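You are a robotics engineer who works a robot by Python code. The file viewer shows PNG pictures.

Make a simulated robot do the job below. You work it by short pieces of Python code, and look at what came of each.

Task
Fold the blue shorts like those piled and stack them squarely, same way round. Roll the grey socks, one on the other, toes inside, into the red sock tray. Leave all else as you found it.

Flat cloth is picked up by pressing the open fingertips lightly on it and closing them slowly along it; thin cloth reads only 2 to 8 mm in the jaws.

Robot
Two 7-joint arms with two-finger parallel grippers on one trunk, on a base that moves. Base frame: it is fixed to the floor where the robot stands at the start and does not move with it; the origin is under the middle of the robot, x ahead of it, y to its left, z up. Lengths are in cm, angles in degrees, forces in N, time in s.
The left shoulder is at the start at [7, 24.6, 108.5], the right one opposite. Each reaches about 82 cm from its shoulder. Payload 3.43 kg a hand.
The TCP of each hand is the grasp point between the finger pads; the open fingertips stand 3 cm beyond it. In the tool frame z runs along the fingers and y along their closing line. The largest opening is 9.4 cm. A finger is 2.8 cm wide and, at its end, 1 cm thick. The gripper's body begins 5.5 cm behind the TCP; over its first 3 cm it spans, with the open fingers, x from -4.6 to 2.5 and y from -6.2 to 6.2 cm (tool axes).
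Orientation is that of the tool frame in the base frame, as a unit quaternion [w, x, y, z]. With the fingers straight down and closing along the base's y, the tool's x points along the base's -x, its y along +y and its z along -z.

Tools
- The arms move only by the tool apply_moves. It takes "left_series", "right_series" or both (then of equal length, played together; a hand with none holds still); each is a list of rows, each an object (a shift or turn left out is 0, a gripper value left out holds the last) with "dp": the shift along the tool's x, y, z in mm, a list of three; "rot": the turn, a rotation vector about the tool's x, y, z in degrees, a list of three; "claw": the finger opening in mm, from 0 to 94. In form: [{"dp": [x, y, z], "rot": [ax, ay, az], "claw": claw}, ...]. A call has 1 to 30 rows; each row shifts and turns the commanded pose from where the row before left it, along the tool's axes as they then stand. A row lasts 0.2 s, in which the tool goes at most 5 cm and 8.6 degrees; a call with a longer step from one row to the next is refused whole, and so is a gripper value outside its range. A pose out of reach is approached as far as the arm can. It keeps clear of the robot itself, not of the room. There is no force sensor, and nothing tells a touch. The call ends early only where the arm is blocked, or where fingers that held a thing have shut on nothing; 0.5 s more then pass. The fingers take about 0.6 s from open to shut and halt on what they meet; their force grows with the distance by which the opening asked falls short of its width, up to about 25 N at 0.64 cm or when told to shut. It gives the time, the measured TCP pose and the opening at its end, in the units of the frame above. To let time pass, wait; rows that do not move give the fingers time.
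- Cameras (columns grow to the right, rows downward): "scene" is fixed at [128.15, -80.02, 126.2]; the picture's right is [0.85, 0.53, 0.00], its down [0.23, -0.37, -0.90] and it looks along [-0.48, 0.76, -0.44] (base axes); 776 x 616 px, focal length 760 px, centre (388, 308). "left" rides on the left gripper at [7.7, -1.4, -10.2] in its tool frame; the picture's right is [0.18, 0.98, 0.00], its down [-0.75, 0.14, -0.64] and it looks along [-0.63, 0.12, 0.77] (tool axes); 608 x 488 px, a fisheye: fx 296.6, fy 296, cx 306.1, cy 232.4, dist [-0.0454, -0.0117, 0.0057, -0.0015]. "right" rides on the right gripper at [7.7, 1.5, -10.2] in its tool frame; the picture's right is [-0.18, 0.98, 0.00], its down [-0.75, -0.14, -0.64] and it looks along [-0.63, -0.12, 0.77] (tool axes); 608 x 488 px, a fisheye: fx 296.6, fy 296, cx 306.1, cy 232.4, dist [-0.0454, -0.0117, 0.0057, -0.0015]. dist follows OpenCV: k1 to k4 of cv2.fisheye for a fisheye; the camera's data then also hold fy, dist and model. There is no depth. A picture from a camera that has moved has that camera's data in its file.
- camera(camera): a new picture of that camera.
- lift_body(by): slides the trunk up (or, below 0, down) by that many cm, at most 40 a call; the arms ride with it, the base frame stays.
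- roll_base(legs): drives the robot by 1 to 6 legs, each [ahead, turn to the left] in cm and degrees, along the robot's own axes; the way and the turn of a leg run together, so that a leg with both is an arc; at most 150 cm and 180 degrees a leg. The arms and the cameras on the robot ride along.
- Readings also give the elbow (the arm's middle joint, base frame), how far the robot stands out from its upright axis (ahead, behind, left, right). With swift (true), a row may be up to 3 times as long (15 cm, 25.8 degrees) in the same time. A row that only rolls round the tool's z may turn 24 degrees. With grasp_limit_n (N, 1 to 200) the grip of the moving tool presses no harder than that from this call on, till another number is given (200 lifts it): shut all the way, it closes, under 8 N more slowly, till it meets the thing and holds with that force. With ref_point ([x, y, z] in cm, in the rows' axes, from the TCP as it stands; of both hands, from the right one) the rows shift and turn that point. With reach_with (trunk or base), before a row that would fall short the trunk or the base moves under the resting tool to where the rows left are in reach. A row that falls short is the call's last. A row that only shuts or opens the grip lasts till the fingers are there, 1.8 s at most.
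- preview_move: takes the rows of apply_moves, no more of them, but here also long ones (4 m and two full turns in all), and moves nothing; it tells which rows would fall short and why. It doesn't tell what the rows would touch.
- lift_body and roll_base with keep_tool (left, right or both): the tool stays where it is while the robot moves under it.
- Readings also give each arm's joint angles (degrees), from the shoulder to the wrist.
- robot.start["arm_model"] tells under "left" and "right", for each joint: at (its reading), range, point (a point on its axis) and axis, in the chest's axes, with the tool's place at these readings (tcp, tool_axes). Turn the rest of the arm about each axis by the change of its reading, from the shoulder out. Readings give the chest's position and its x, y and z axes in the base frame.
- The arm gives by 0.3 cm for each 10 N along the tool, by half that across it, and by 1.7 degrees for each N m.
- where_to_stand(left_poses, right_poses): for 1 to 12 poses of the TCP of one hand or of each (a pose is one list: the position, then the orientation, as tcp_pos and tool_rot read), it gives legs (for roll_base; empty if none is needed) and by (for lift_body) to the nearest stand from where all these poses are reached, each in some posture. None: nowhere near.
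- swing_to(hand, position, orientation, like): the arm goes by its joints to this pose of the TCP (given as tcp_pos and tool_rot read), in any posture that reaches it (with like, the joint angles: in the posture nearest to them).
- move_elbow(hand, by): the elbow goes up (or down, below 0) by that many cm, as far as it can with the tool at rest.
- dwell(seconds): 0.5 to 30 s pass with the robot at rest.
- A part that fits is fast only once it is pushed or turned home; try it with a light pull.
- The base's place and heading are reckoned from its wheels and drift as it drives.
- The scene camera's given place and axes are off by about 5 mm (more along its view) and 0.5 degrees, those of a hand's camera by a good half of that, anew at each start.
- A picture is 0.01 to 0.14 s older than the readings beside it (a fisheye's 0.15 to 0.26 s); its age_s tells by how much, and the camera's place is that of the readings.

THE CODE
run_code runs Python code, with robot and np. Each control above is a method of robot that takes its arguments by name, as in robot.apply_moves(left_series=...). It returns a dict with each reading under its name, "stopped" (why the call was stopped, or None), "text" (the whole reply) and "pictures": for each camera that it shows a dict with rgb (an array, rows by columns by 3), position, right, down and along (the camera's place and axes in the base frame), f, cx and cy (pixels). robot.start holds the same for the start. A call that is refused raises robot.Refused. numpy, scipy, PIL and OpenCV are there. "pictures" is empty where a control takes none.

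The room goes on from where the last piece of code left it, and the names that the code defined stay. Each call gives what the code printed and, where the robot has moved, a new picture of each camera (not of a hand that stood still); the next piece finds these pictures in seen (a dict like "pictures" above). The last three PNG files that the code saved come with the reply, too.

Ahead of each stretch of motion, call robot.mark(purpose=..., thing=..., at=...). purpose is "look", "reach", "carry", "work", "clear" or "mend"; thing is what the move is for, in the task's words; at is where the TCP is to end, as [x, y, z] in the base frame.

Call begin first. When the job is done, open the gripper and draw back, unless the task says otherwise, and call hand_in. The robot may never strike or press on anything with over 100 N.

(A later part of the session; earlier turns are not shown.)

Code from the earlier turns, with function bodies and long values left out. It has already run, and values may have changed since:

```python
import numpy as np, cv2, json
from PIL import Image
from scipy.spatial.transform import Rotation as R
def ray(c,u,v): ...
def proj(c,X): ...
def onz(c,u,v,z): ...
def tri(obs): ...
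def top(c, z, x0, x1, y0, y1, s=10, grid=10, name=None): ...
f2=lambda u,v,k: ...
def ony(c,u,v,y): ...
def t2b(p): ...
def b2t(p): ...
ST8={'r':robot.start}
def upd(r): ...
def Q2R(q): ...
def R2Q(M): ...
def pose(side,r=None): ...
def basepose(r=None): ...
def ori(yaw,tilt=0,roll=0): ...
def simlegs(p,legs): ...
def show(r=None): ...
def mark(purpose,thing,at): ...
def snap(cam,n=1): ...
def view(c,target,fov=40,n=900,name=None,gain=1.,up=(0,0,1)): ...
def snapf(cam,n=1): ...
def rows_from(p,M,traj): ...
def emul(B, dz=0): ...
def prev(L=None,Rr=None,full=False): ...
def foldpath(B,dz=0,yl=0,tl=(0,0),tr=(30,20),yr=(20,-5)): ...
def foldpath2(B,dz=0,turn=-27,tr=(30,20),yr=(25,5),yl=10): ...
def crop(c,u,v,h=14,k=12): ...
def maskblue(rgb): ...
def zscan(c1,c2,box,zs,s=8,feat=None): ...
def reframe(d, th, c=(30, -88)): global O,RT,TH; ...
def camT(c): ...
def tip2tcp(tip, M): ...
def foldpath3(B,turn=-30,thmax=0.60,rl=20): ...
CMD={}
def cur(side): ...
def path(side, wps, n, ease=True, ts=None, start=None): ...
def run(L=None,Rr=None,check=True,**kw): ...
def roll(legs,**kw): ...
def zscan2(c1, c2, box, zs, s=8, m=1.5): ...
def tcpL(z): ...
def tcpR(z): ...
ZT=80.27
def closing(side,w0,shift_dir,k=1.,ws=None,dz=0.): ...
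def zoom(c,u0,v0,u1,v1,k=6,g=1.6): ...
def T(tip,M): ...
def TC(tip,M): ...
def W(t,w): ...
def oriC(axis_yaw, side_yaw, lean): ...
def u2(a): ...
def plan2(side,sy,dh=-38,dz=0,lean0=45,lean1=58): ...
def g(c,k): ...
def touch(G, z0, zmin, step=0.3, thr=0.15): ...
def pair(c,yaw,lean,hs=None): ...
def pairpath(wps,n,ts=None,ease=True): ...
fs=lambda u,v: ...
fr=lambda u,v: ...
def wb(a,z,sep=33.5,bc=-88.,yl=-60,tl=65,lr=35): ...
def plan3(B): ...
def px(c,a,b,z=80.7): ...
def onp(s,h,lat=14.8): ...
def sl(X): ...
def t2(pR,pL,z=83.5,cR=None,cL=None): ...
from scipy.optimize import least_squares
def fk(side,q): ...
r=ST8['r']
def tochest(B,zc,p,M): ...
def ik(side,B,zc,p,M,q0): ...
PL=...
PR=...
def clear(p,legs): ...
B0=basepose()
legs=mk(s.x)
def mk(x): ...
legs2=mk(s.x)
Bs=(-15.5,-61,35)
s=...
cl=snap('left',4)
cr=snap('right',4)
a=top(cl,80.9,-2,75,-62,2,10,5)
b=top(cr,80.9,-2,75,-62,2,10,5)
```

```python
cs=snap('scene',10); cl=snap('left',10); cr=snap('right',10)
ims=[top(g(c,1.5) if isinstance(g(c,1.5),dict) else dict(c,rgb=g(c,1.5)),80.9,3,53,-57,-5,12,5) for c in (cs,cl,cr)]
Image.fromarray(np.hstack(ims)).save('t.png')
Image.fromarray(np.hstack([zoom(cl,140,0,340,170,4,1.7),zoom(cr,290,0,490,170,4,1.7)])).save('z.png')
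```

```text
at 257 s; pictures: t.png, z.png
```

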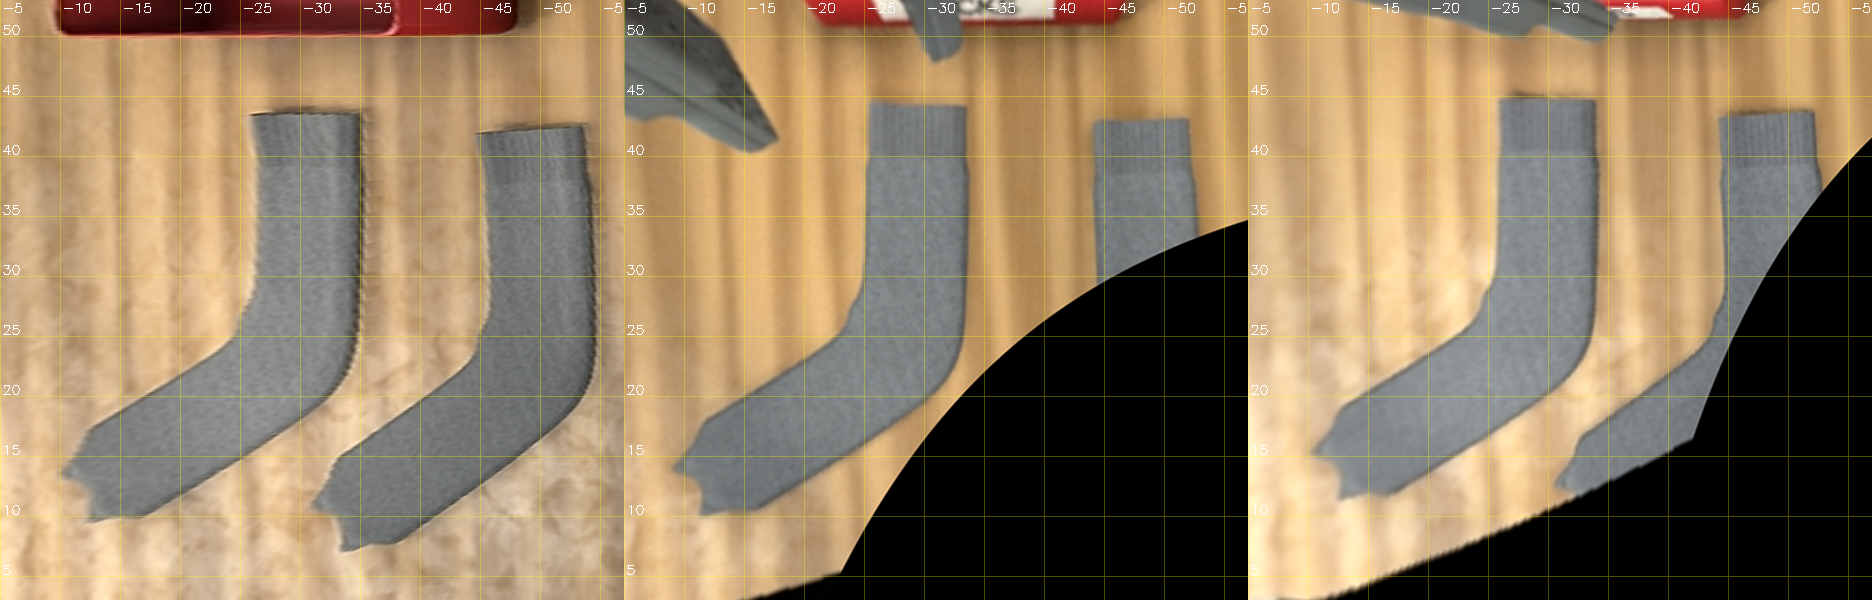

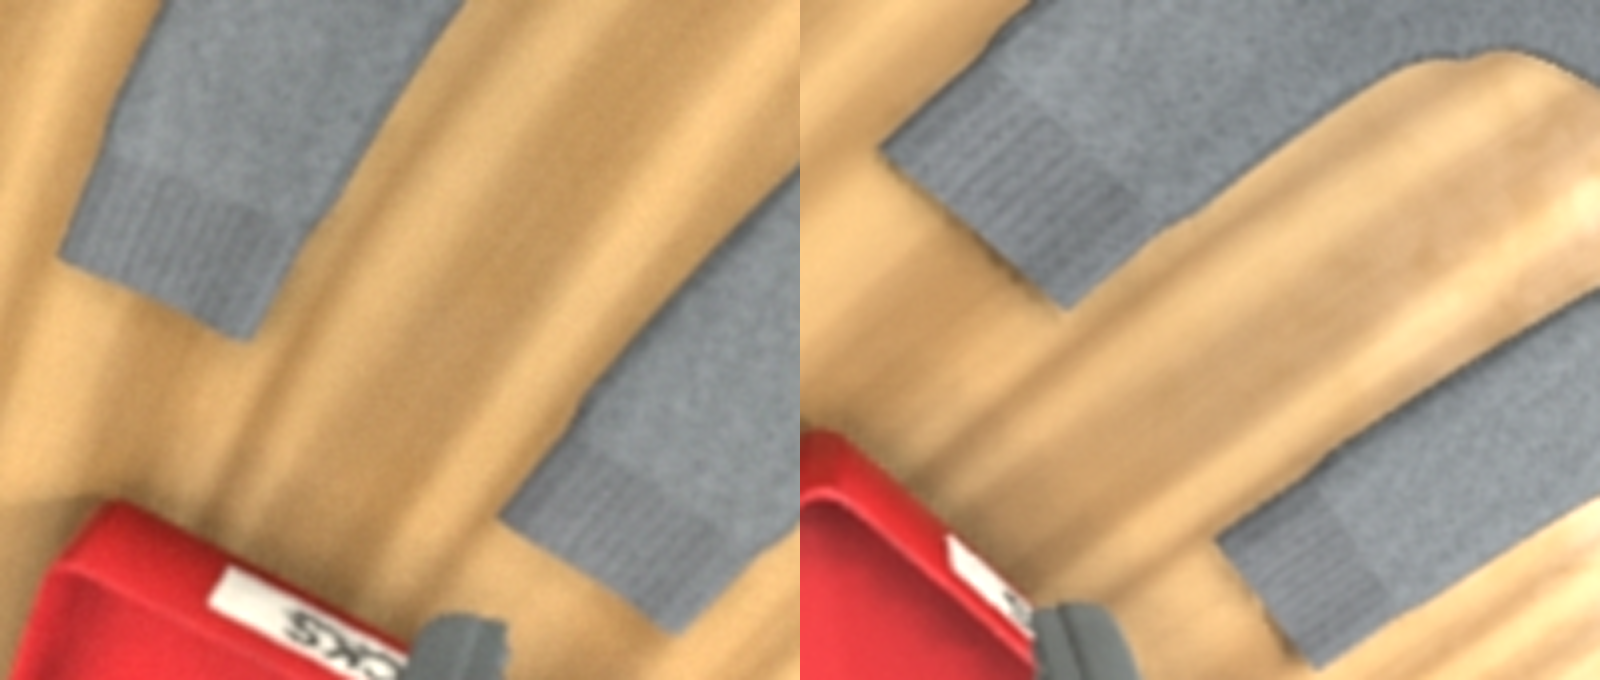

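```python
SOFF=np.array([0.8,0.9,0])
def scene(n=6):
    c=snap('scene',n); c['position']=np.array(c['position'])+SOFF; return c
cs0=scene(10); cl0=cl; cr0=cr
GL=np.array([11.75,-34.8]); GR=np.array([39.9,-48.2]); ML=ori(36.5); MR=ori(92)
CMD.clear(); ST8['left_claw']=44.5; ST8['right_claw']=44
L=path('left',[W(TC([14.5,-34.8,93],ori(34,2)),43),W(TC([*GL,85.5],ML),42)],11)
Rr=path('right',[W(TC([40.8,-48.6,93],ori(82,2)),43),W(TC([*GR,85.5],MR),42)],11)
mark('reach','right grey sock',[*GL,83.3])
run(L,Rr)
cl=snap('left',6); cr=snap('right',6)
a=top(g(cl,1.5),81,2,24,-46,-24,30,2); b=top(g(cr,1.5),81,28,50,-59,-37,30,2)
for im,G,(a1,b1) in((a,GL,(24,-24)),(b,GR,(50,-37))): cv2.circle(im,(int((b1-G[1])*30),int((a1-G[0])*30)),5,(255,0,0),-1)
Image.fromarray(np.hstack([a,b])).save('t.png')
```

```text
left err [-0.03 -0.11  0.03] 0.26
right err [-0.07 -0.04 -0.03] 0.14
t 259.4 stopped None base [-14.  -61.5  32.7] chest z 108.41
left [ 11.72 -34.91  88.53] z [ 0.  0. -1.] y [-0.59  0.8   0.  ] w 4.13 q [108.3, 39.1, 71.5, 127.7, -55.9, -91.2, 116.2] elbow [-10. -11. 115.]
right [ 39.83 -48.24  88.47] z [-0. -0. -1.] y [-1.   -0.03  0.  ] w 4.39 q [95.2, 43.9, 82.1, 97.0, -54.5, -103.0, 25.6] elbow [ 34. -81. 110.]
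at 259 s; pictures: scene, right, left, t.png
```

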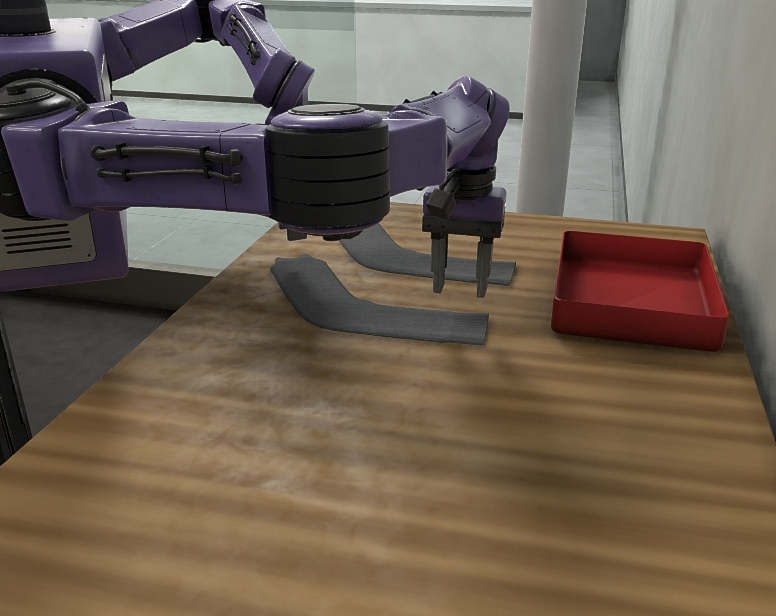

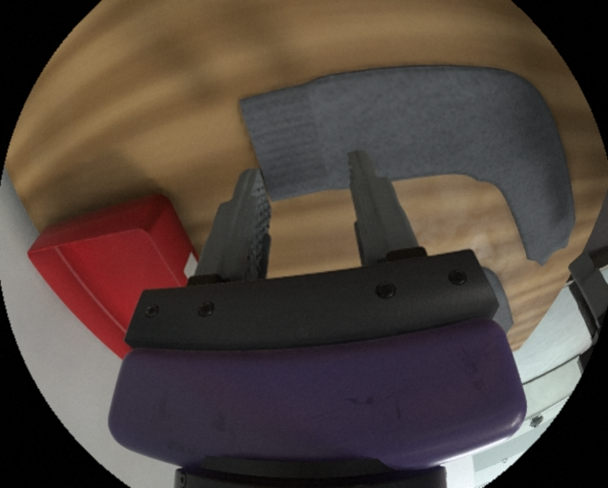

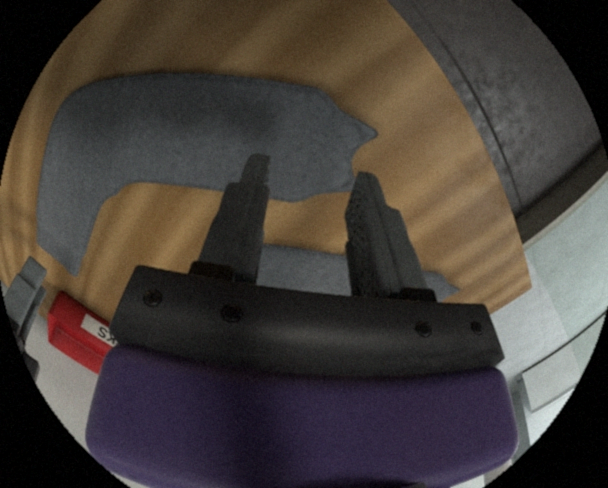

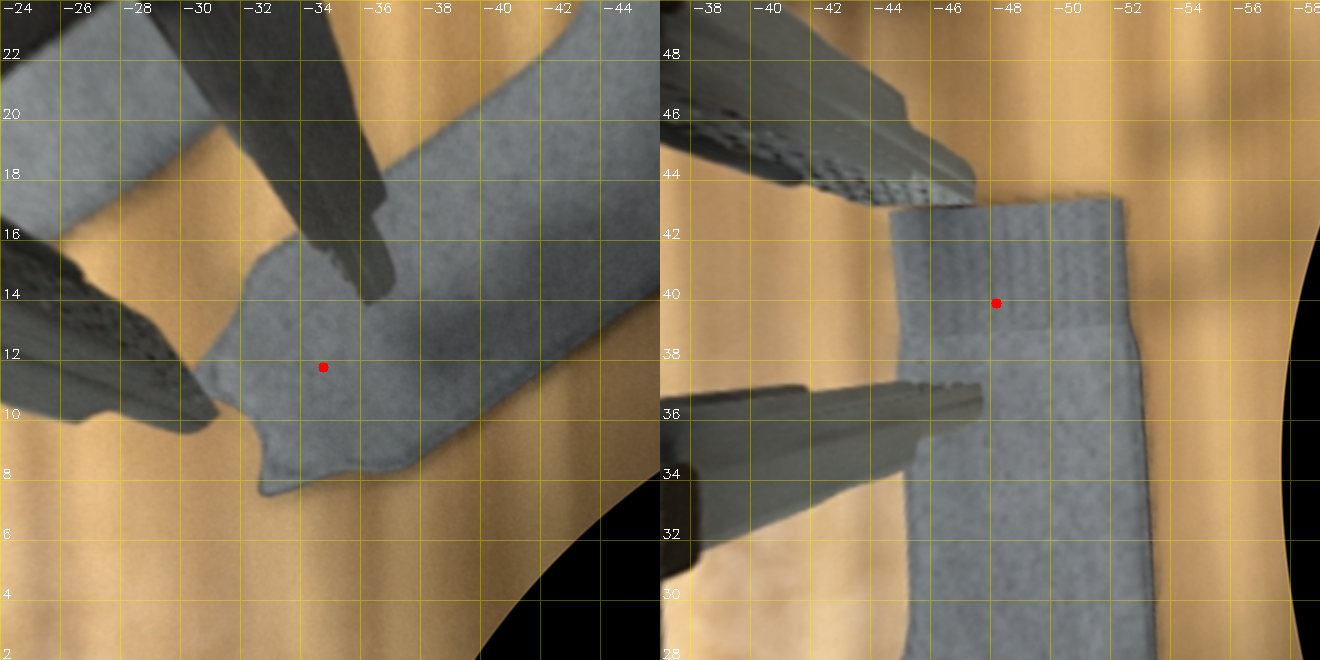

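```python
GL=np.array([12.05,-35.1]); GR=np.array([39.7,-48.6])
L=path('left',[TC([*GL,ZT],ML)],5); Rr=path('right',[TC([*GR,ZT],MR)],5)
run(L,Rr)
print([ (pose(s)[0]-CMD[s][0]).round(2) for s in('left','right')])
```

```text
left err [-0.04  0.01  0.08] 0.26
right err [-0.   -0.07  0.09] 0.14
t 261.9 stopped None base [-14.  -61.5  32.7] chest z 108.33
left [ 12.01 -35.09  83.35] z [ 0.  0. -1.] y [-0.59  0.8   0.  ] w 4.13 q [102.0, 37.0, 68.0, 125.9, -65.7, -86.4, 116.0] elbow [ -9. -11. 112.]
right [ 39.7  -48.67  83.36] z [-0. -0. -1.] y [-1.   -0.03  0.  ] w 4.12 q [89.3, 44.2, 81.5, 96.9, -61.9, -97.4, 23.3] elbow [ 34. -81. 108.]
[array([-0.04,  0.01,  0.08]), array([-0.  , -0.07,  0.09])]
at 262 s; pictures: scene, right, left
```

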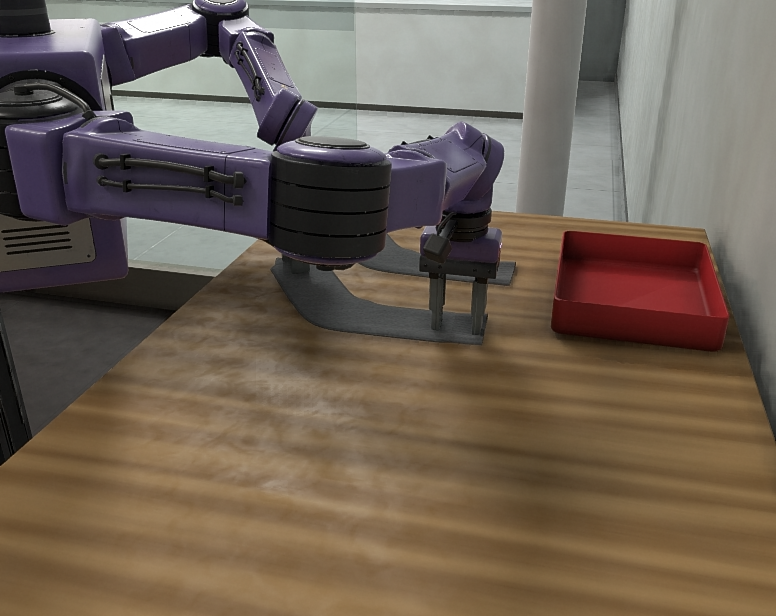

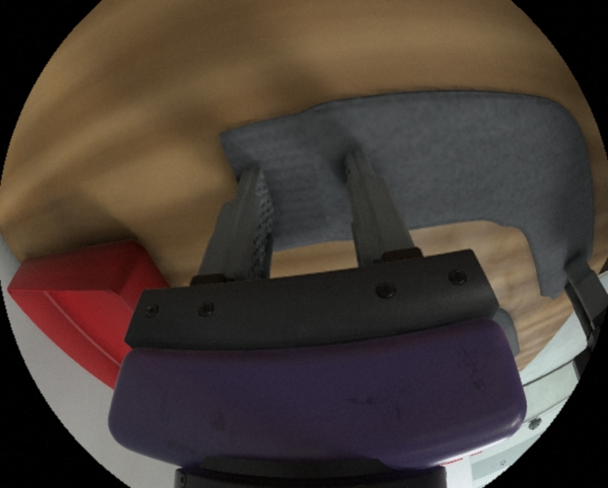

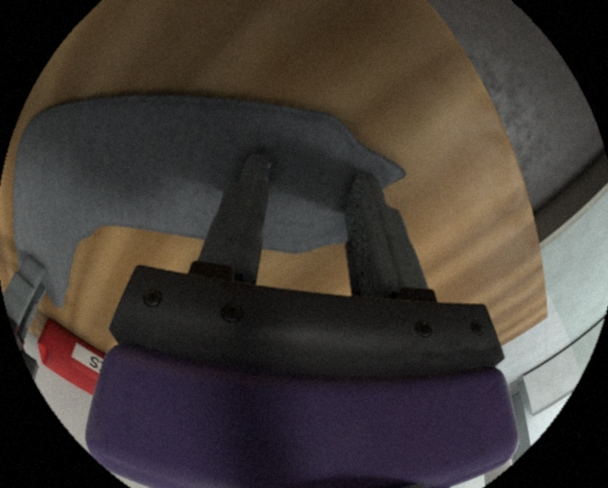

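```python
dL=np.r_[u2(-53.5)[:2],0]; dR=np.r_[u2(182)[:2],0]
L=closing('left',42,dL,1.,dz=-.03); Rr=closing('right',42,dR,1.,dz=-.03)
run(L,Rr)
cl=snap('left',6); cr=snap('right',6)
Image.fromarray(np.hstack([zoom(cl,180,70,440,290,3,2.2),zoom(cr,180,70,440,290,3,2.0)])).save('z.png')
```

```text
left err [-0.   -0.02  0.09] 0.35
right err [ 0.05 -0.04  0.11] 0.14
t 264.3 stopped None base [-14.  -61.5  32.7] chest z 108.32
left [ 13.15 -36.61  83.33] z [-0.    0.01 -1.  ] y [-0.59  0.8   0.01] w 0.34 q [102.2, 32.7, 68.3, 123.5, -64.9, -85.6, 117.4] elbow [ -7. -12. 113.]
right [ 37.9  -48.7   83.35] z [-0.  0. -1.] y [-1.   -0.03  0.  ] w 0.34 q [90.0, 44.8, 80.5, 100.7, -62.3, -96.7, 26.2] elbow [ 34. -82. 108.]
at 265 s; pictures: scene, right, left, z.png
```

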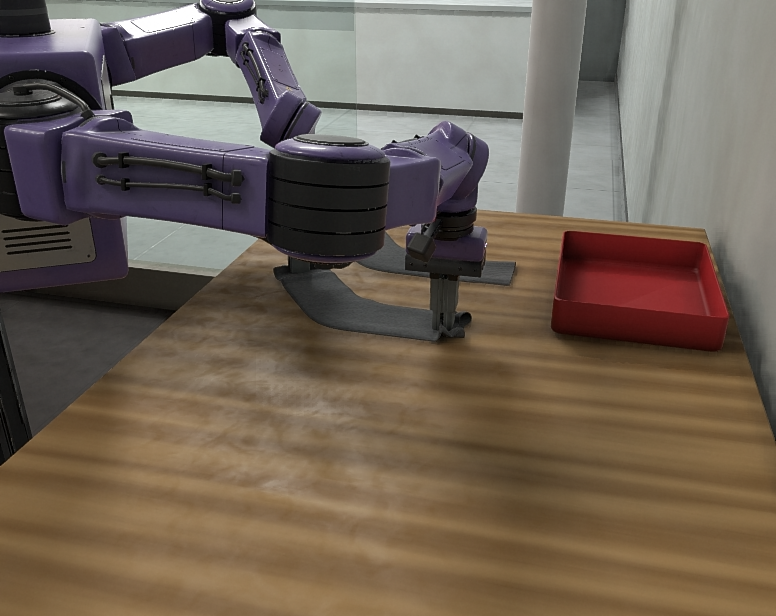

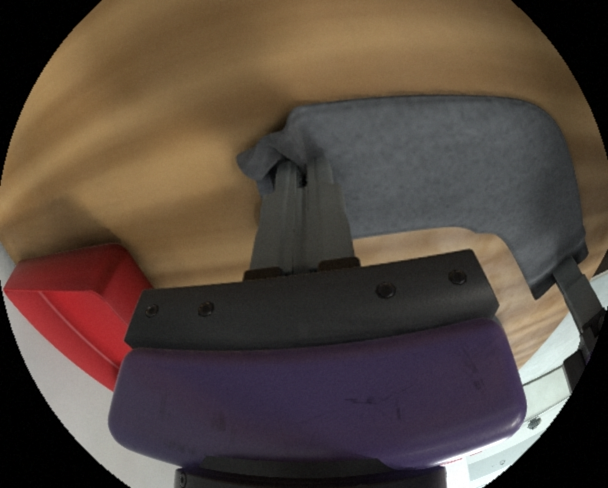

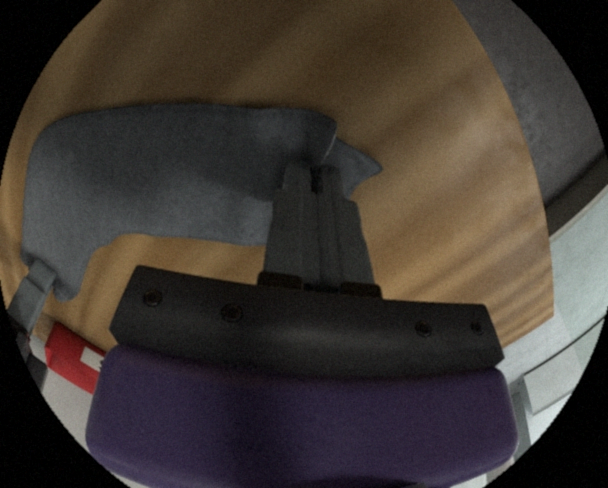

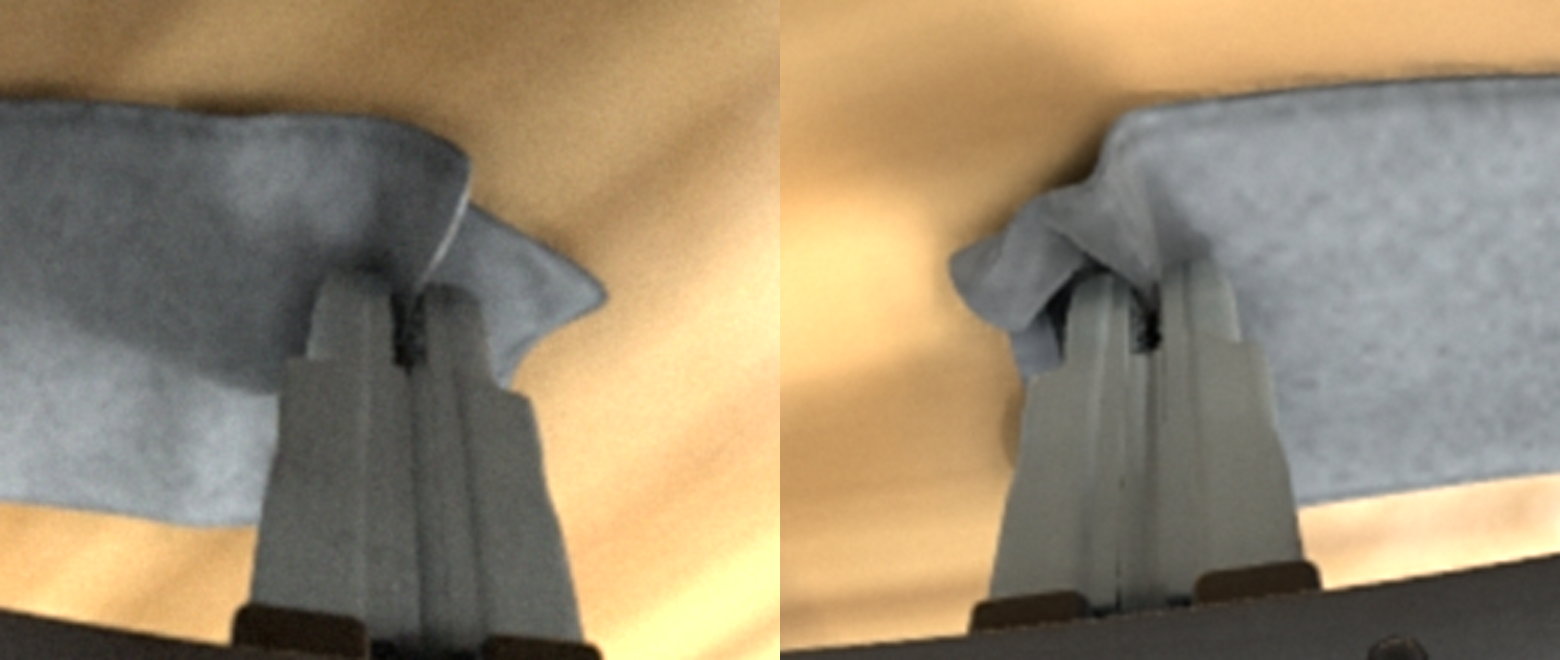

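```python
Rab=R.from_euler('z',-4.27,degrees=True).as_matrix()
def AB(p): return Rab@(np.array(p,float)-[9.5,-31.4,0])+[9.5+2.55,-31.4+21.1,0]
TG={}
tr={}
for s in('left','right'):
    p,M=cur(s); q=AB(p); N=Rab@M; TG[s]=(q,N)
    wps=[]
    for f,h in[(.08,4.2),(.33,8),(.64,8),(.85,5.2),(1.0,1.7)]:
        wps.append((p+(q-p)*f+[0,0,h],R.from_euler('z',-4.27*f,degrees=True).as_matrix()@M,None))
    tr[s]=path(s,wps,22,ts=[0,1.1,2.3,3.4,4.5,5.8])
    print(s,q.round(2))
mark('carry','right grey sock',TG['left'][0])
run(tr['left'],tr['right'])
cl=snap('left',6); cr=snap('right',6); cs=scene(6)
Image.fromarray(np.hstack([g(cl,1.7)['rgb'],g(cr,1.5)['rgb']])).resize((1824,732),Image.LANCZOS).save('h.png')
Image.fromarray(zoom(cs,290,180,550,320,5,1.6)).save('z.png')
```

```text
left [ 15.3  -15.74  83.24]
right [ 39.04 -29.63  83.24]
left err [0.05 0.07 0.04] 0.11
right err [ 0.02 -0.04 -0.02] 0.4
t 270.1 stopped None base [-14.  -61.5  32.7] chest z 108.46
left [ 15.35 -15.67  84.98] z [ 0.  0. -1.] y [-0.53  0.85 -0.  ] w 0.34 q [98.8, 53.7, 72.4, 105.5, -59.7, -93.8, 78.5] elbow [-17.  -8. 110.]
right [ 39.06 -29.67  84.92] z [ 0.    0.01 -1.  ] y [-1.    0.04 -0.  ] w 0.34 q [88.2, 3.4, 83.8, 48.6, -56.1, -100.9, 21.2] elbow [ 29. -62. 107.]
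at 270 s; pictures: scene, right, left, h.png, z.png
```

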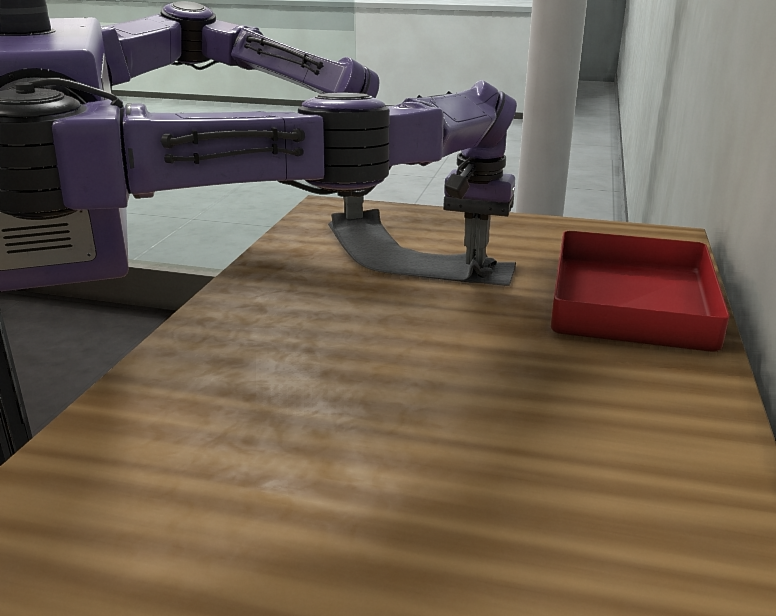

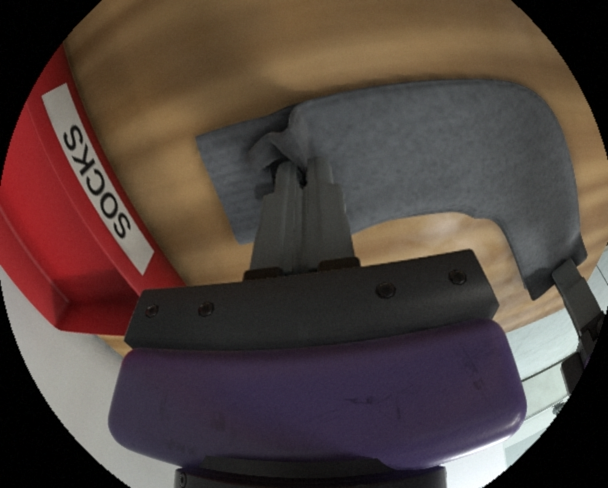

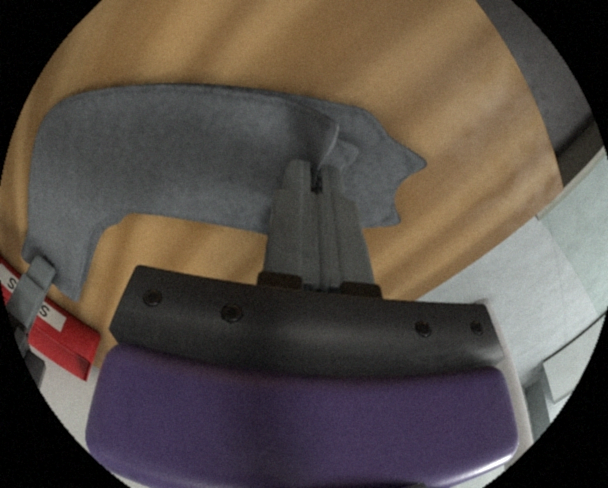

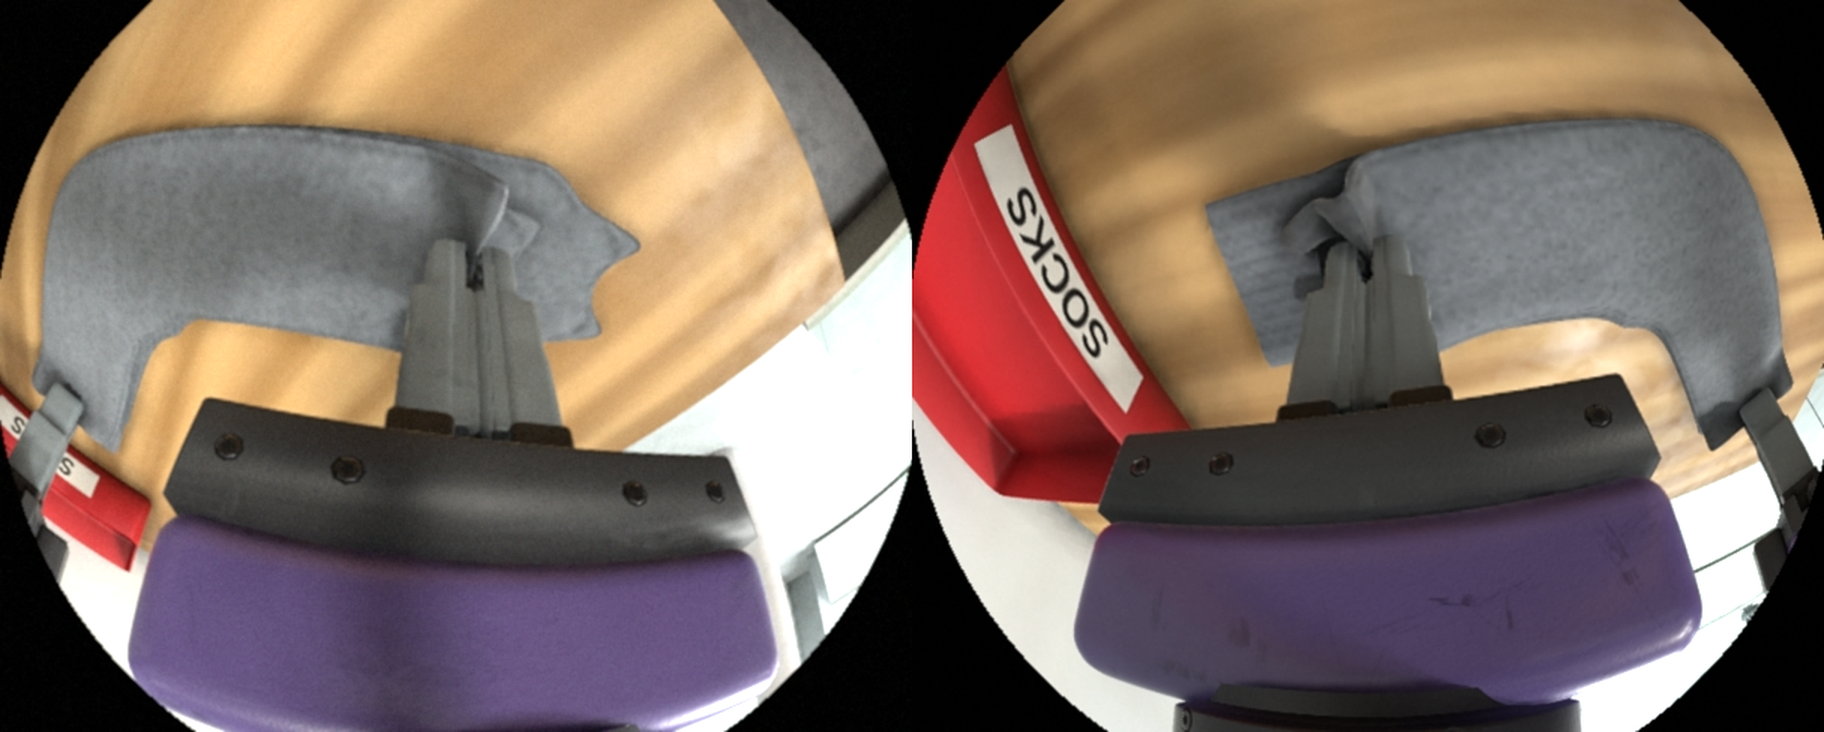

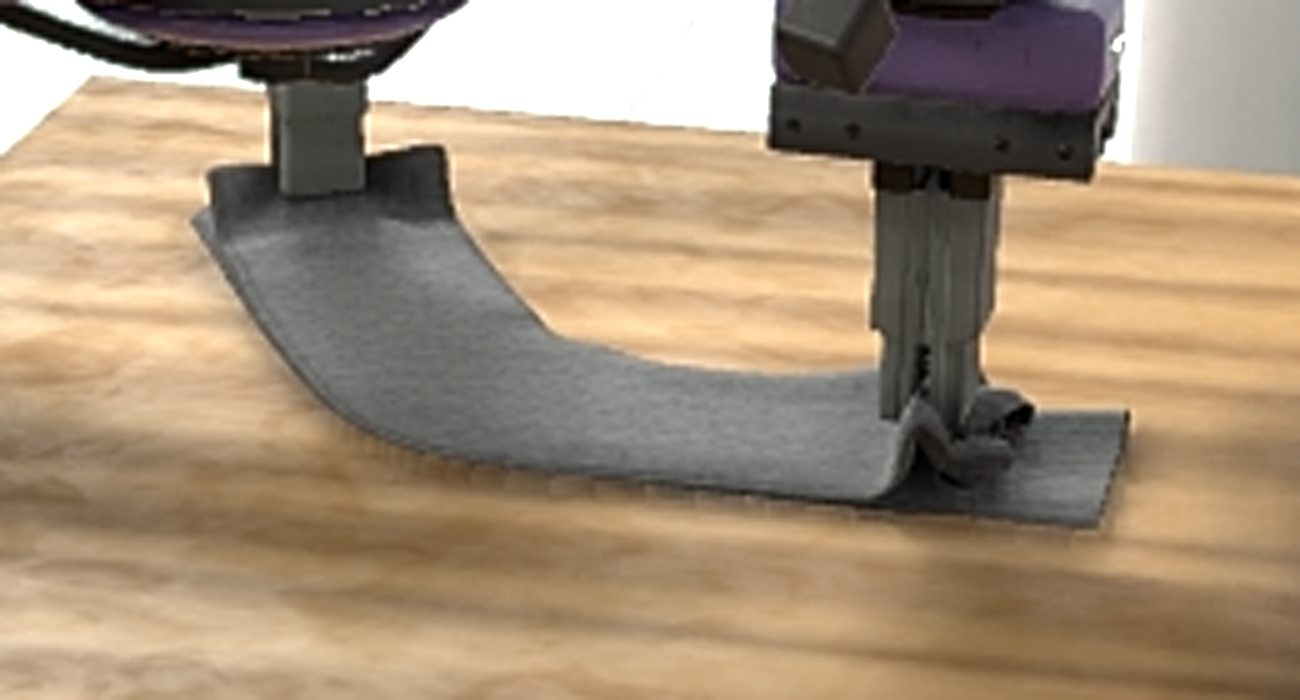

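```python
tr={}
dd={'left':np.r_[u2(-57.8)[:2],0],'right':np.r_[u2(177.7)[:2],0]}
for s in('left','right'):
    q,N=TG[s]; q=q.copy(); q[2]=ZT+3+.3; q[:2]+=[-.1,-.15]
    t=path(s,[(q,N,None)],3)
    t=[(a,b,0.) for a,b,_ in t]
    for w in(10,18,26,33,39,44,46):
        t.append((q-dd[s]*(w-5)/20,N,float(w)))
    tr[s]=t
mark('carry','right grey sock',tr['left'][-1][0])
run(tr['left'],tr['right'])
cl=snap('left',6); cr=snap('right',6); cs=scene(6)
Image.fromarray(np.hstack([g(cl,1.7)['rgb'],g(cr,1.5)['rgb']])).resize((1824,732),Image.LANCZOS).save('h.png')
Image.fromarray(zoom(cs,290,180,550,320,5,1.6)).save('z.png')
```

```text
left err [-0.01  0.1   0.08] 0.26
right err [-0.02 -0.06  0.05] 0.31
t 273.0 stopped None base [-14.  -61.5  32.7] chest z 108.46
left [ 14.1  -14.06  83.65] z [-0. -0. -1.] y [-0.53  0.85 -0.  ] w 4.39 q [98.1, 56.2, 71.0, 105.3, -61.2, -92.1, 75.1] elbow [-18.  -8. 110.]
right [ 40.97 -29.92  83.62] z [ 0.  0. -1.] y [-1.    0.04 -0.  ] w 4.59 q [86.8, 1.3, 83.1, 41.5, -56.2, -99.6, 15.7] elbow [ 28. -61. 106.]
at 273 s; pictures: scene, right, left, h.png, z.png
```

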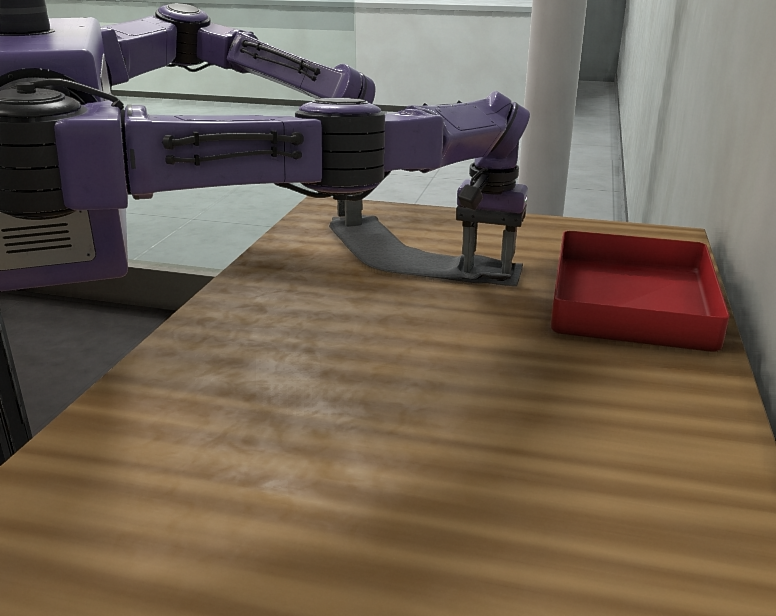

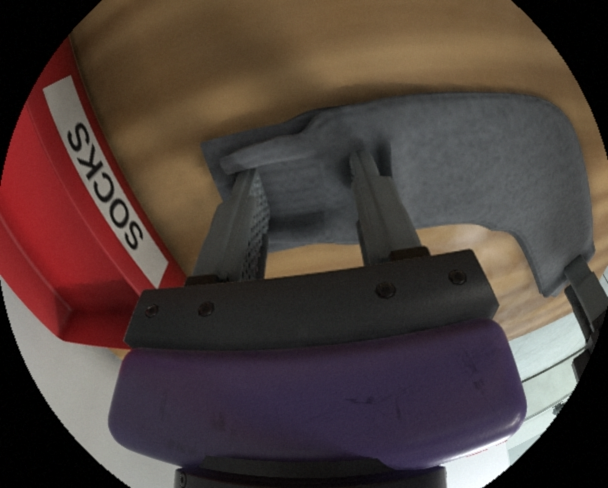

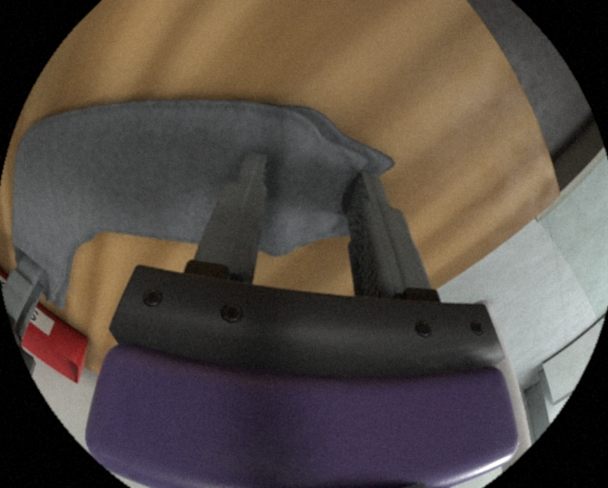

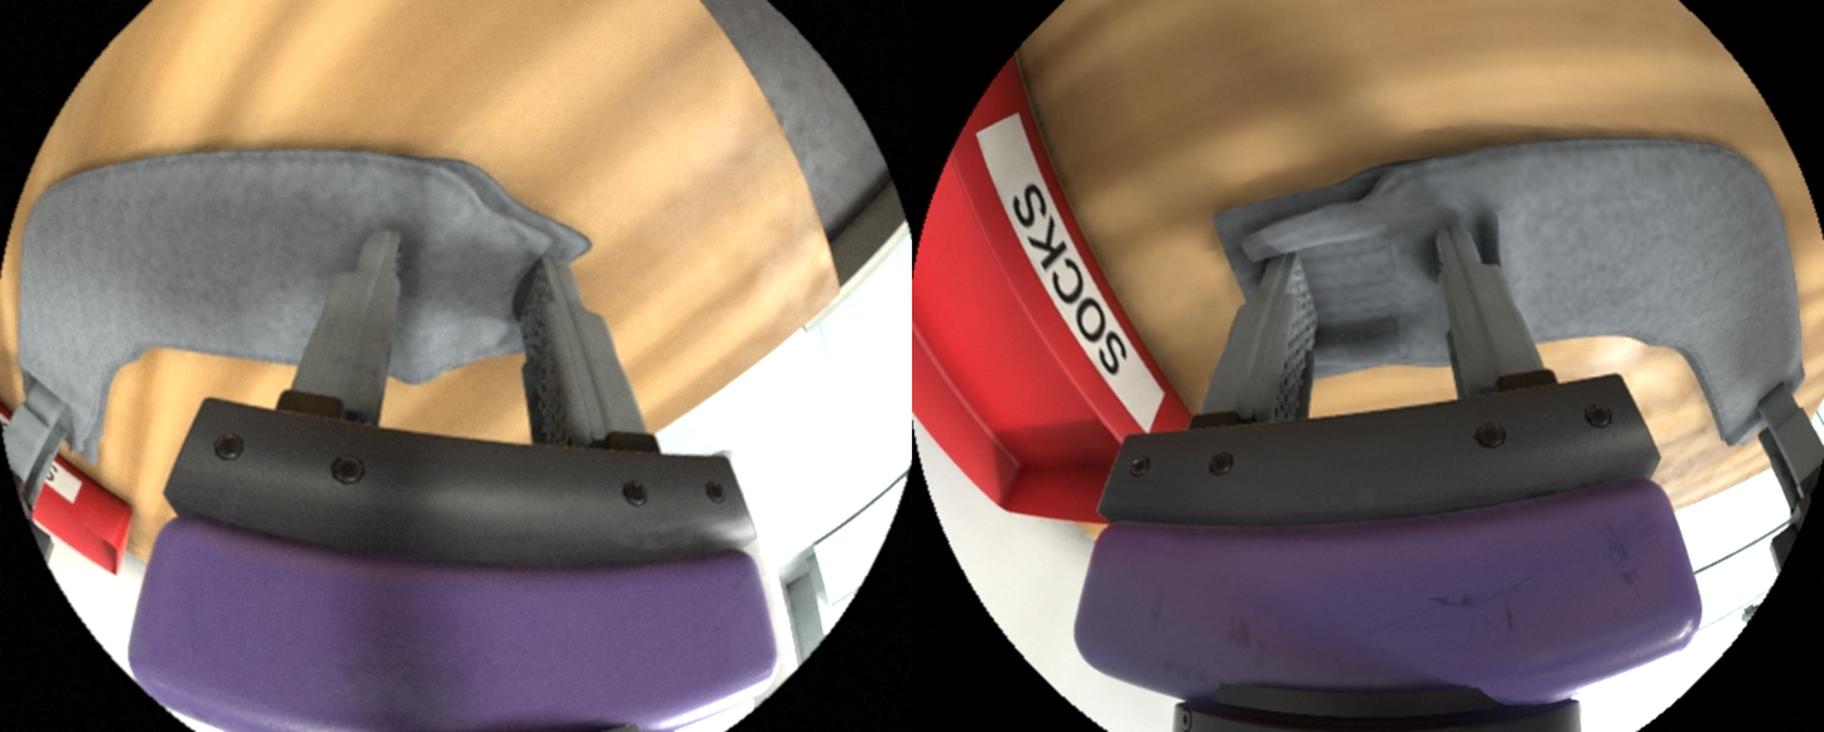

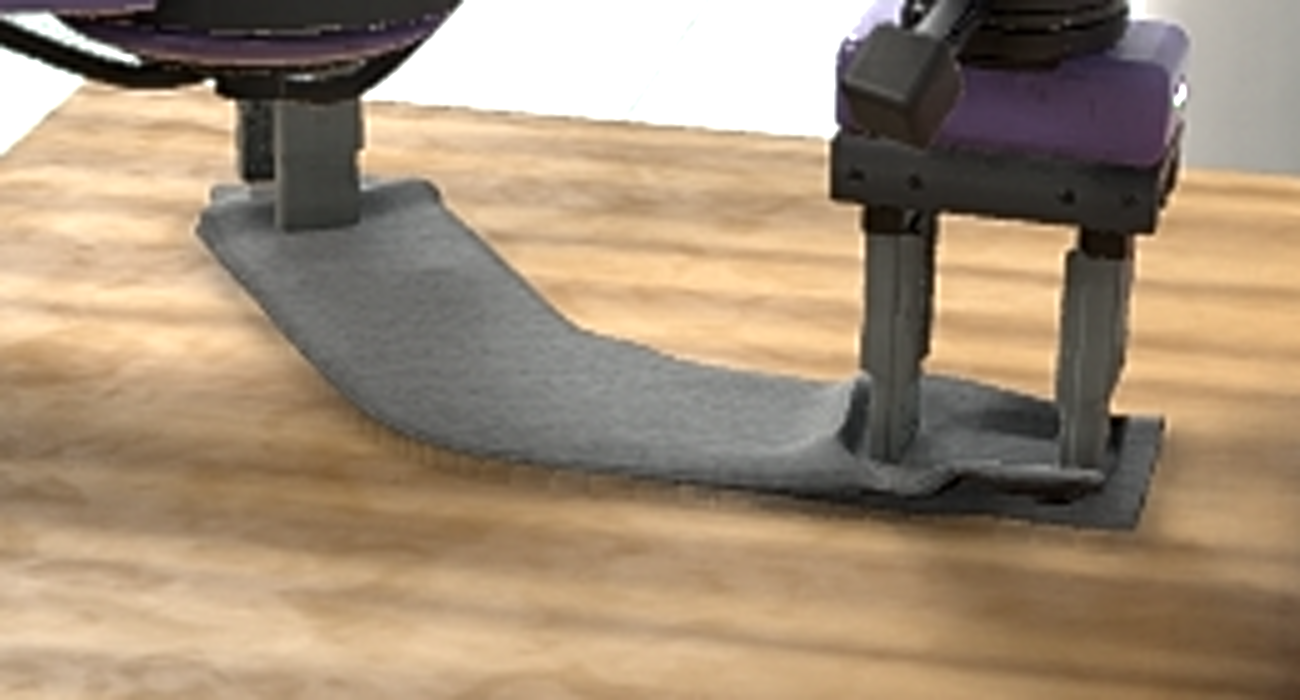

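```python
dF=np.r_[u2(-57.8)[:2],0]
p,M=cur('left'); p=p.copy(); p[2]=ZT+3+.08
L=[(p+[0,0,.08],M,46.),(p,M,46.)]
for w in(40,35,30,25,20,15,10,5,0,0,0): L.append((p+dF*(44-max(w,8))/20,M,float(w)))
pr,Mr=cur('right')
Rr=path('right',[(pr+[0,-.5,4.5],Mr,None),(np.array([41.5,-40,97]),ori(88,3),None),(np.array([42,-54,104]),ori(88,8),None)],len(L))
mark('reach','toes of the grey socks',L[-1][0])
run(L,Rr)
def look(gl=1.8,n=6):
    global cl,cr,cs
    cl=snap('left',n); cr=snap('right',n); cs=scene(n)
    Image.fromarray(zoom(cl,130,40,490,290,4,gl)).save('l.png')
    Image.fromarray(zoom(cs,290,180,550,320,5,1.6)).save('z.png')
look()
```

```text
left err [-0.01  0.09  0.11] 0.11
right err [-0.04 -0.06 -0.02] 0.31
t 276.3 stopped None base [-14.  -61.5  32.7] chest z 108.46
left [ 15.06 -15.59  83.46] z [-0. -0. -1.] y [-0.53  0.85  0.  ] w 0.7 q [98.2, 53.6, 70.5, 105.4, -61.5, -91.3, 77.4] elbow [-17.  -8. 110.]
right [ 41.96 -54.06 103.98] z [ 0.01  0.14 -0.99] y [-1.    0.04 -0.  ] w 4.62 q [109.5, 56.0, 88.9, 99.8, -36.1, -117.0, 29.4] elbow [ 32. -88. 115.]
at 276 s; pictures: scene, right, left, l.png, z.png
```

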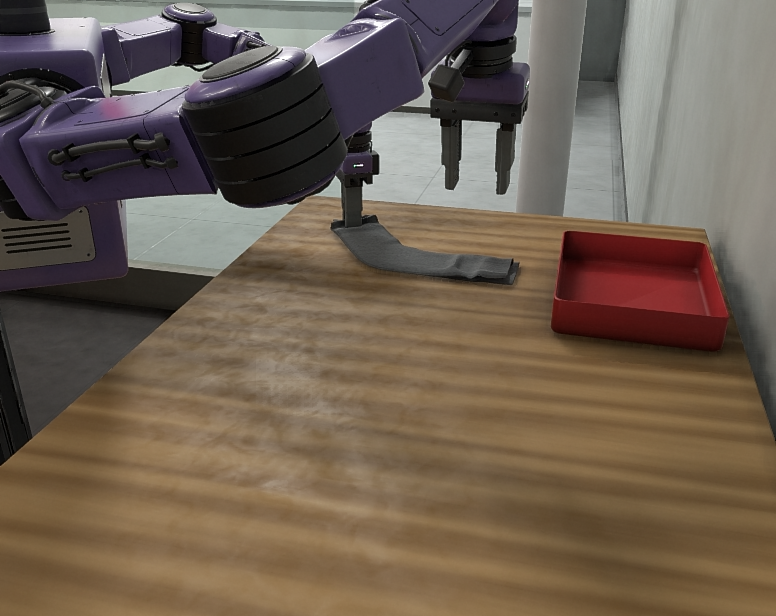

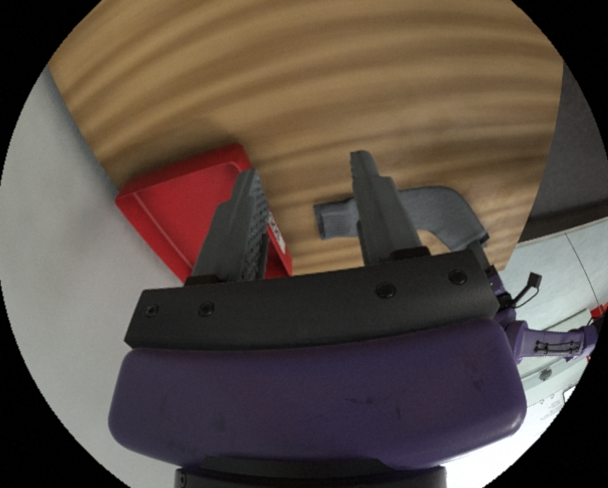

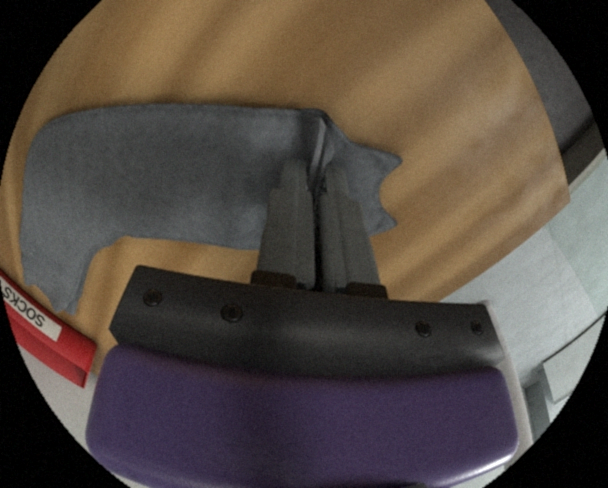

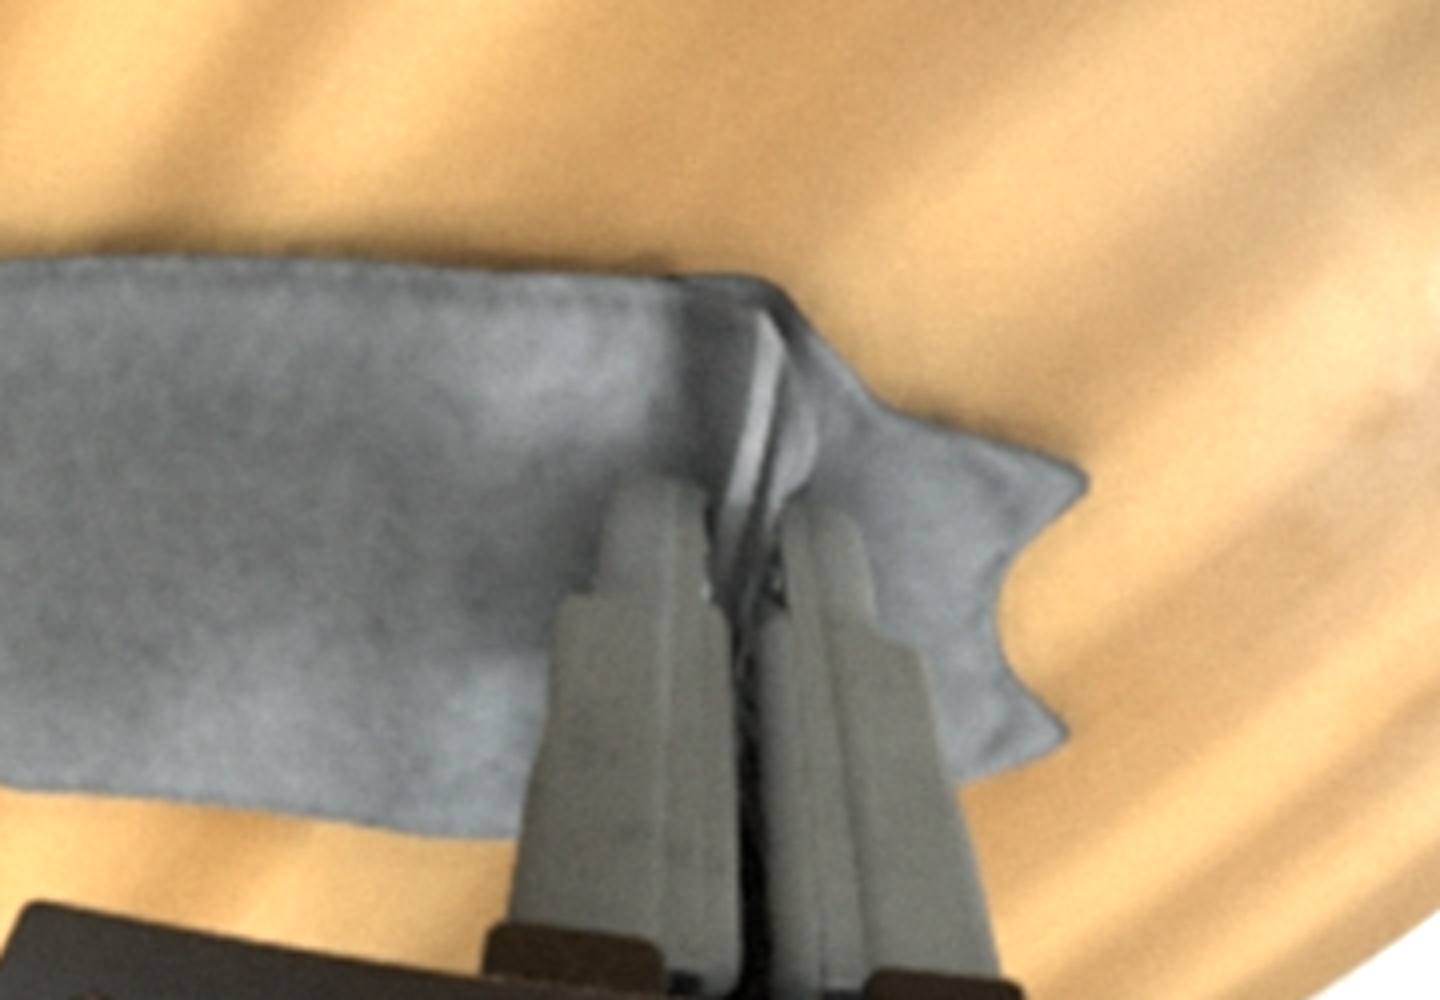

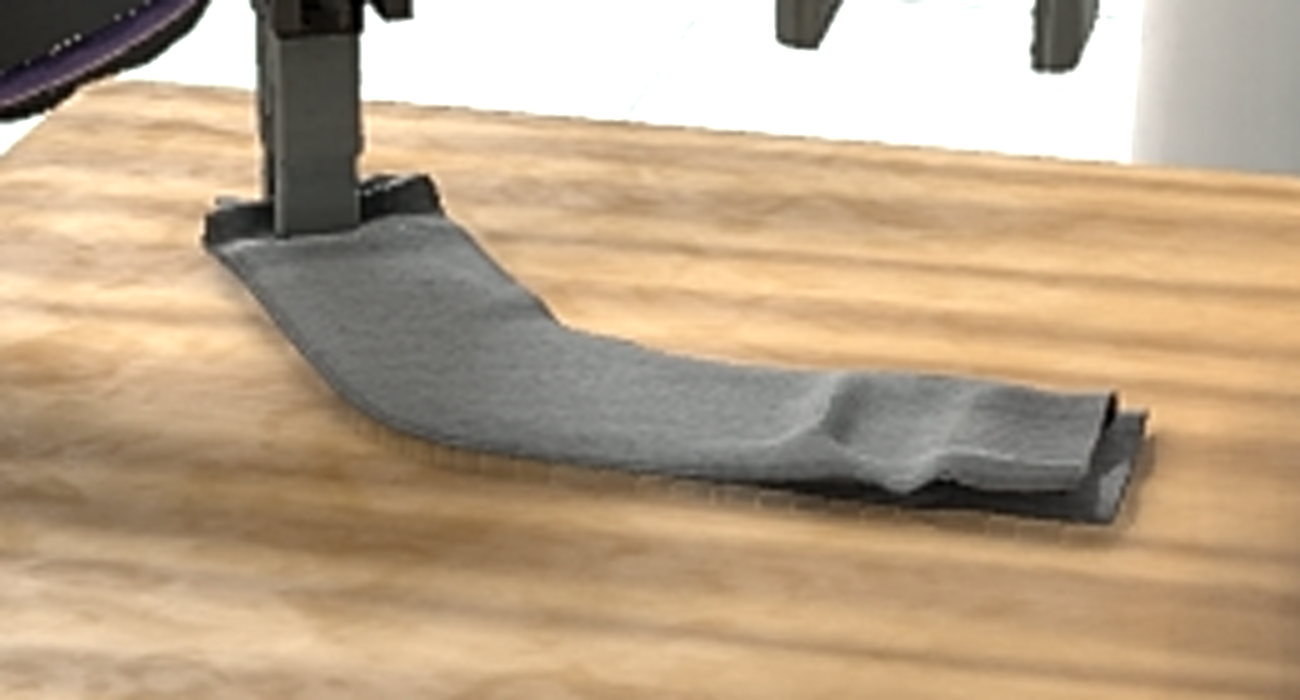

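```python
cl=snap('left',16)
a=top(g(cl,1.9),80.7,5,25,-26,-6,40,2)
p,M=pose('left'); cv2.circle(a,(int((-6-p[1])*40),int((25-p[0])*40)),5,(255,0,0),-1)
b=top(g(cl0,1.5),80.7,5,25,-26,-6,40,2)
Image.fromarray(np.hstack([a,b])).save('t.png')
cs=scene(16)
Image.fromarray(np.hstack([zoom(cl,280,90,380,210,8,2.2),cv2.resize(zoom(cs,320,200,400,250,12,2.2),(960,960*50//80)).repeat(1,0)[:600].tolist() and np.pad(zoom(cs,320,200,400,250,12,2.2),((0,360),(0,0),(0,0)))])).save('z.png')
```

```text
at 276 s; pictures: t.png, z.png
```

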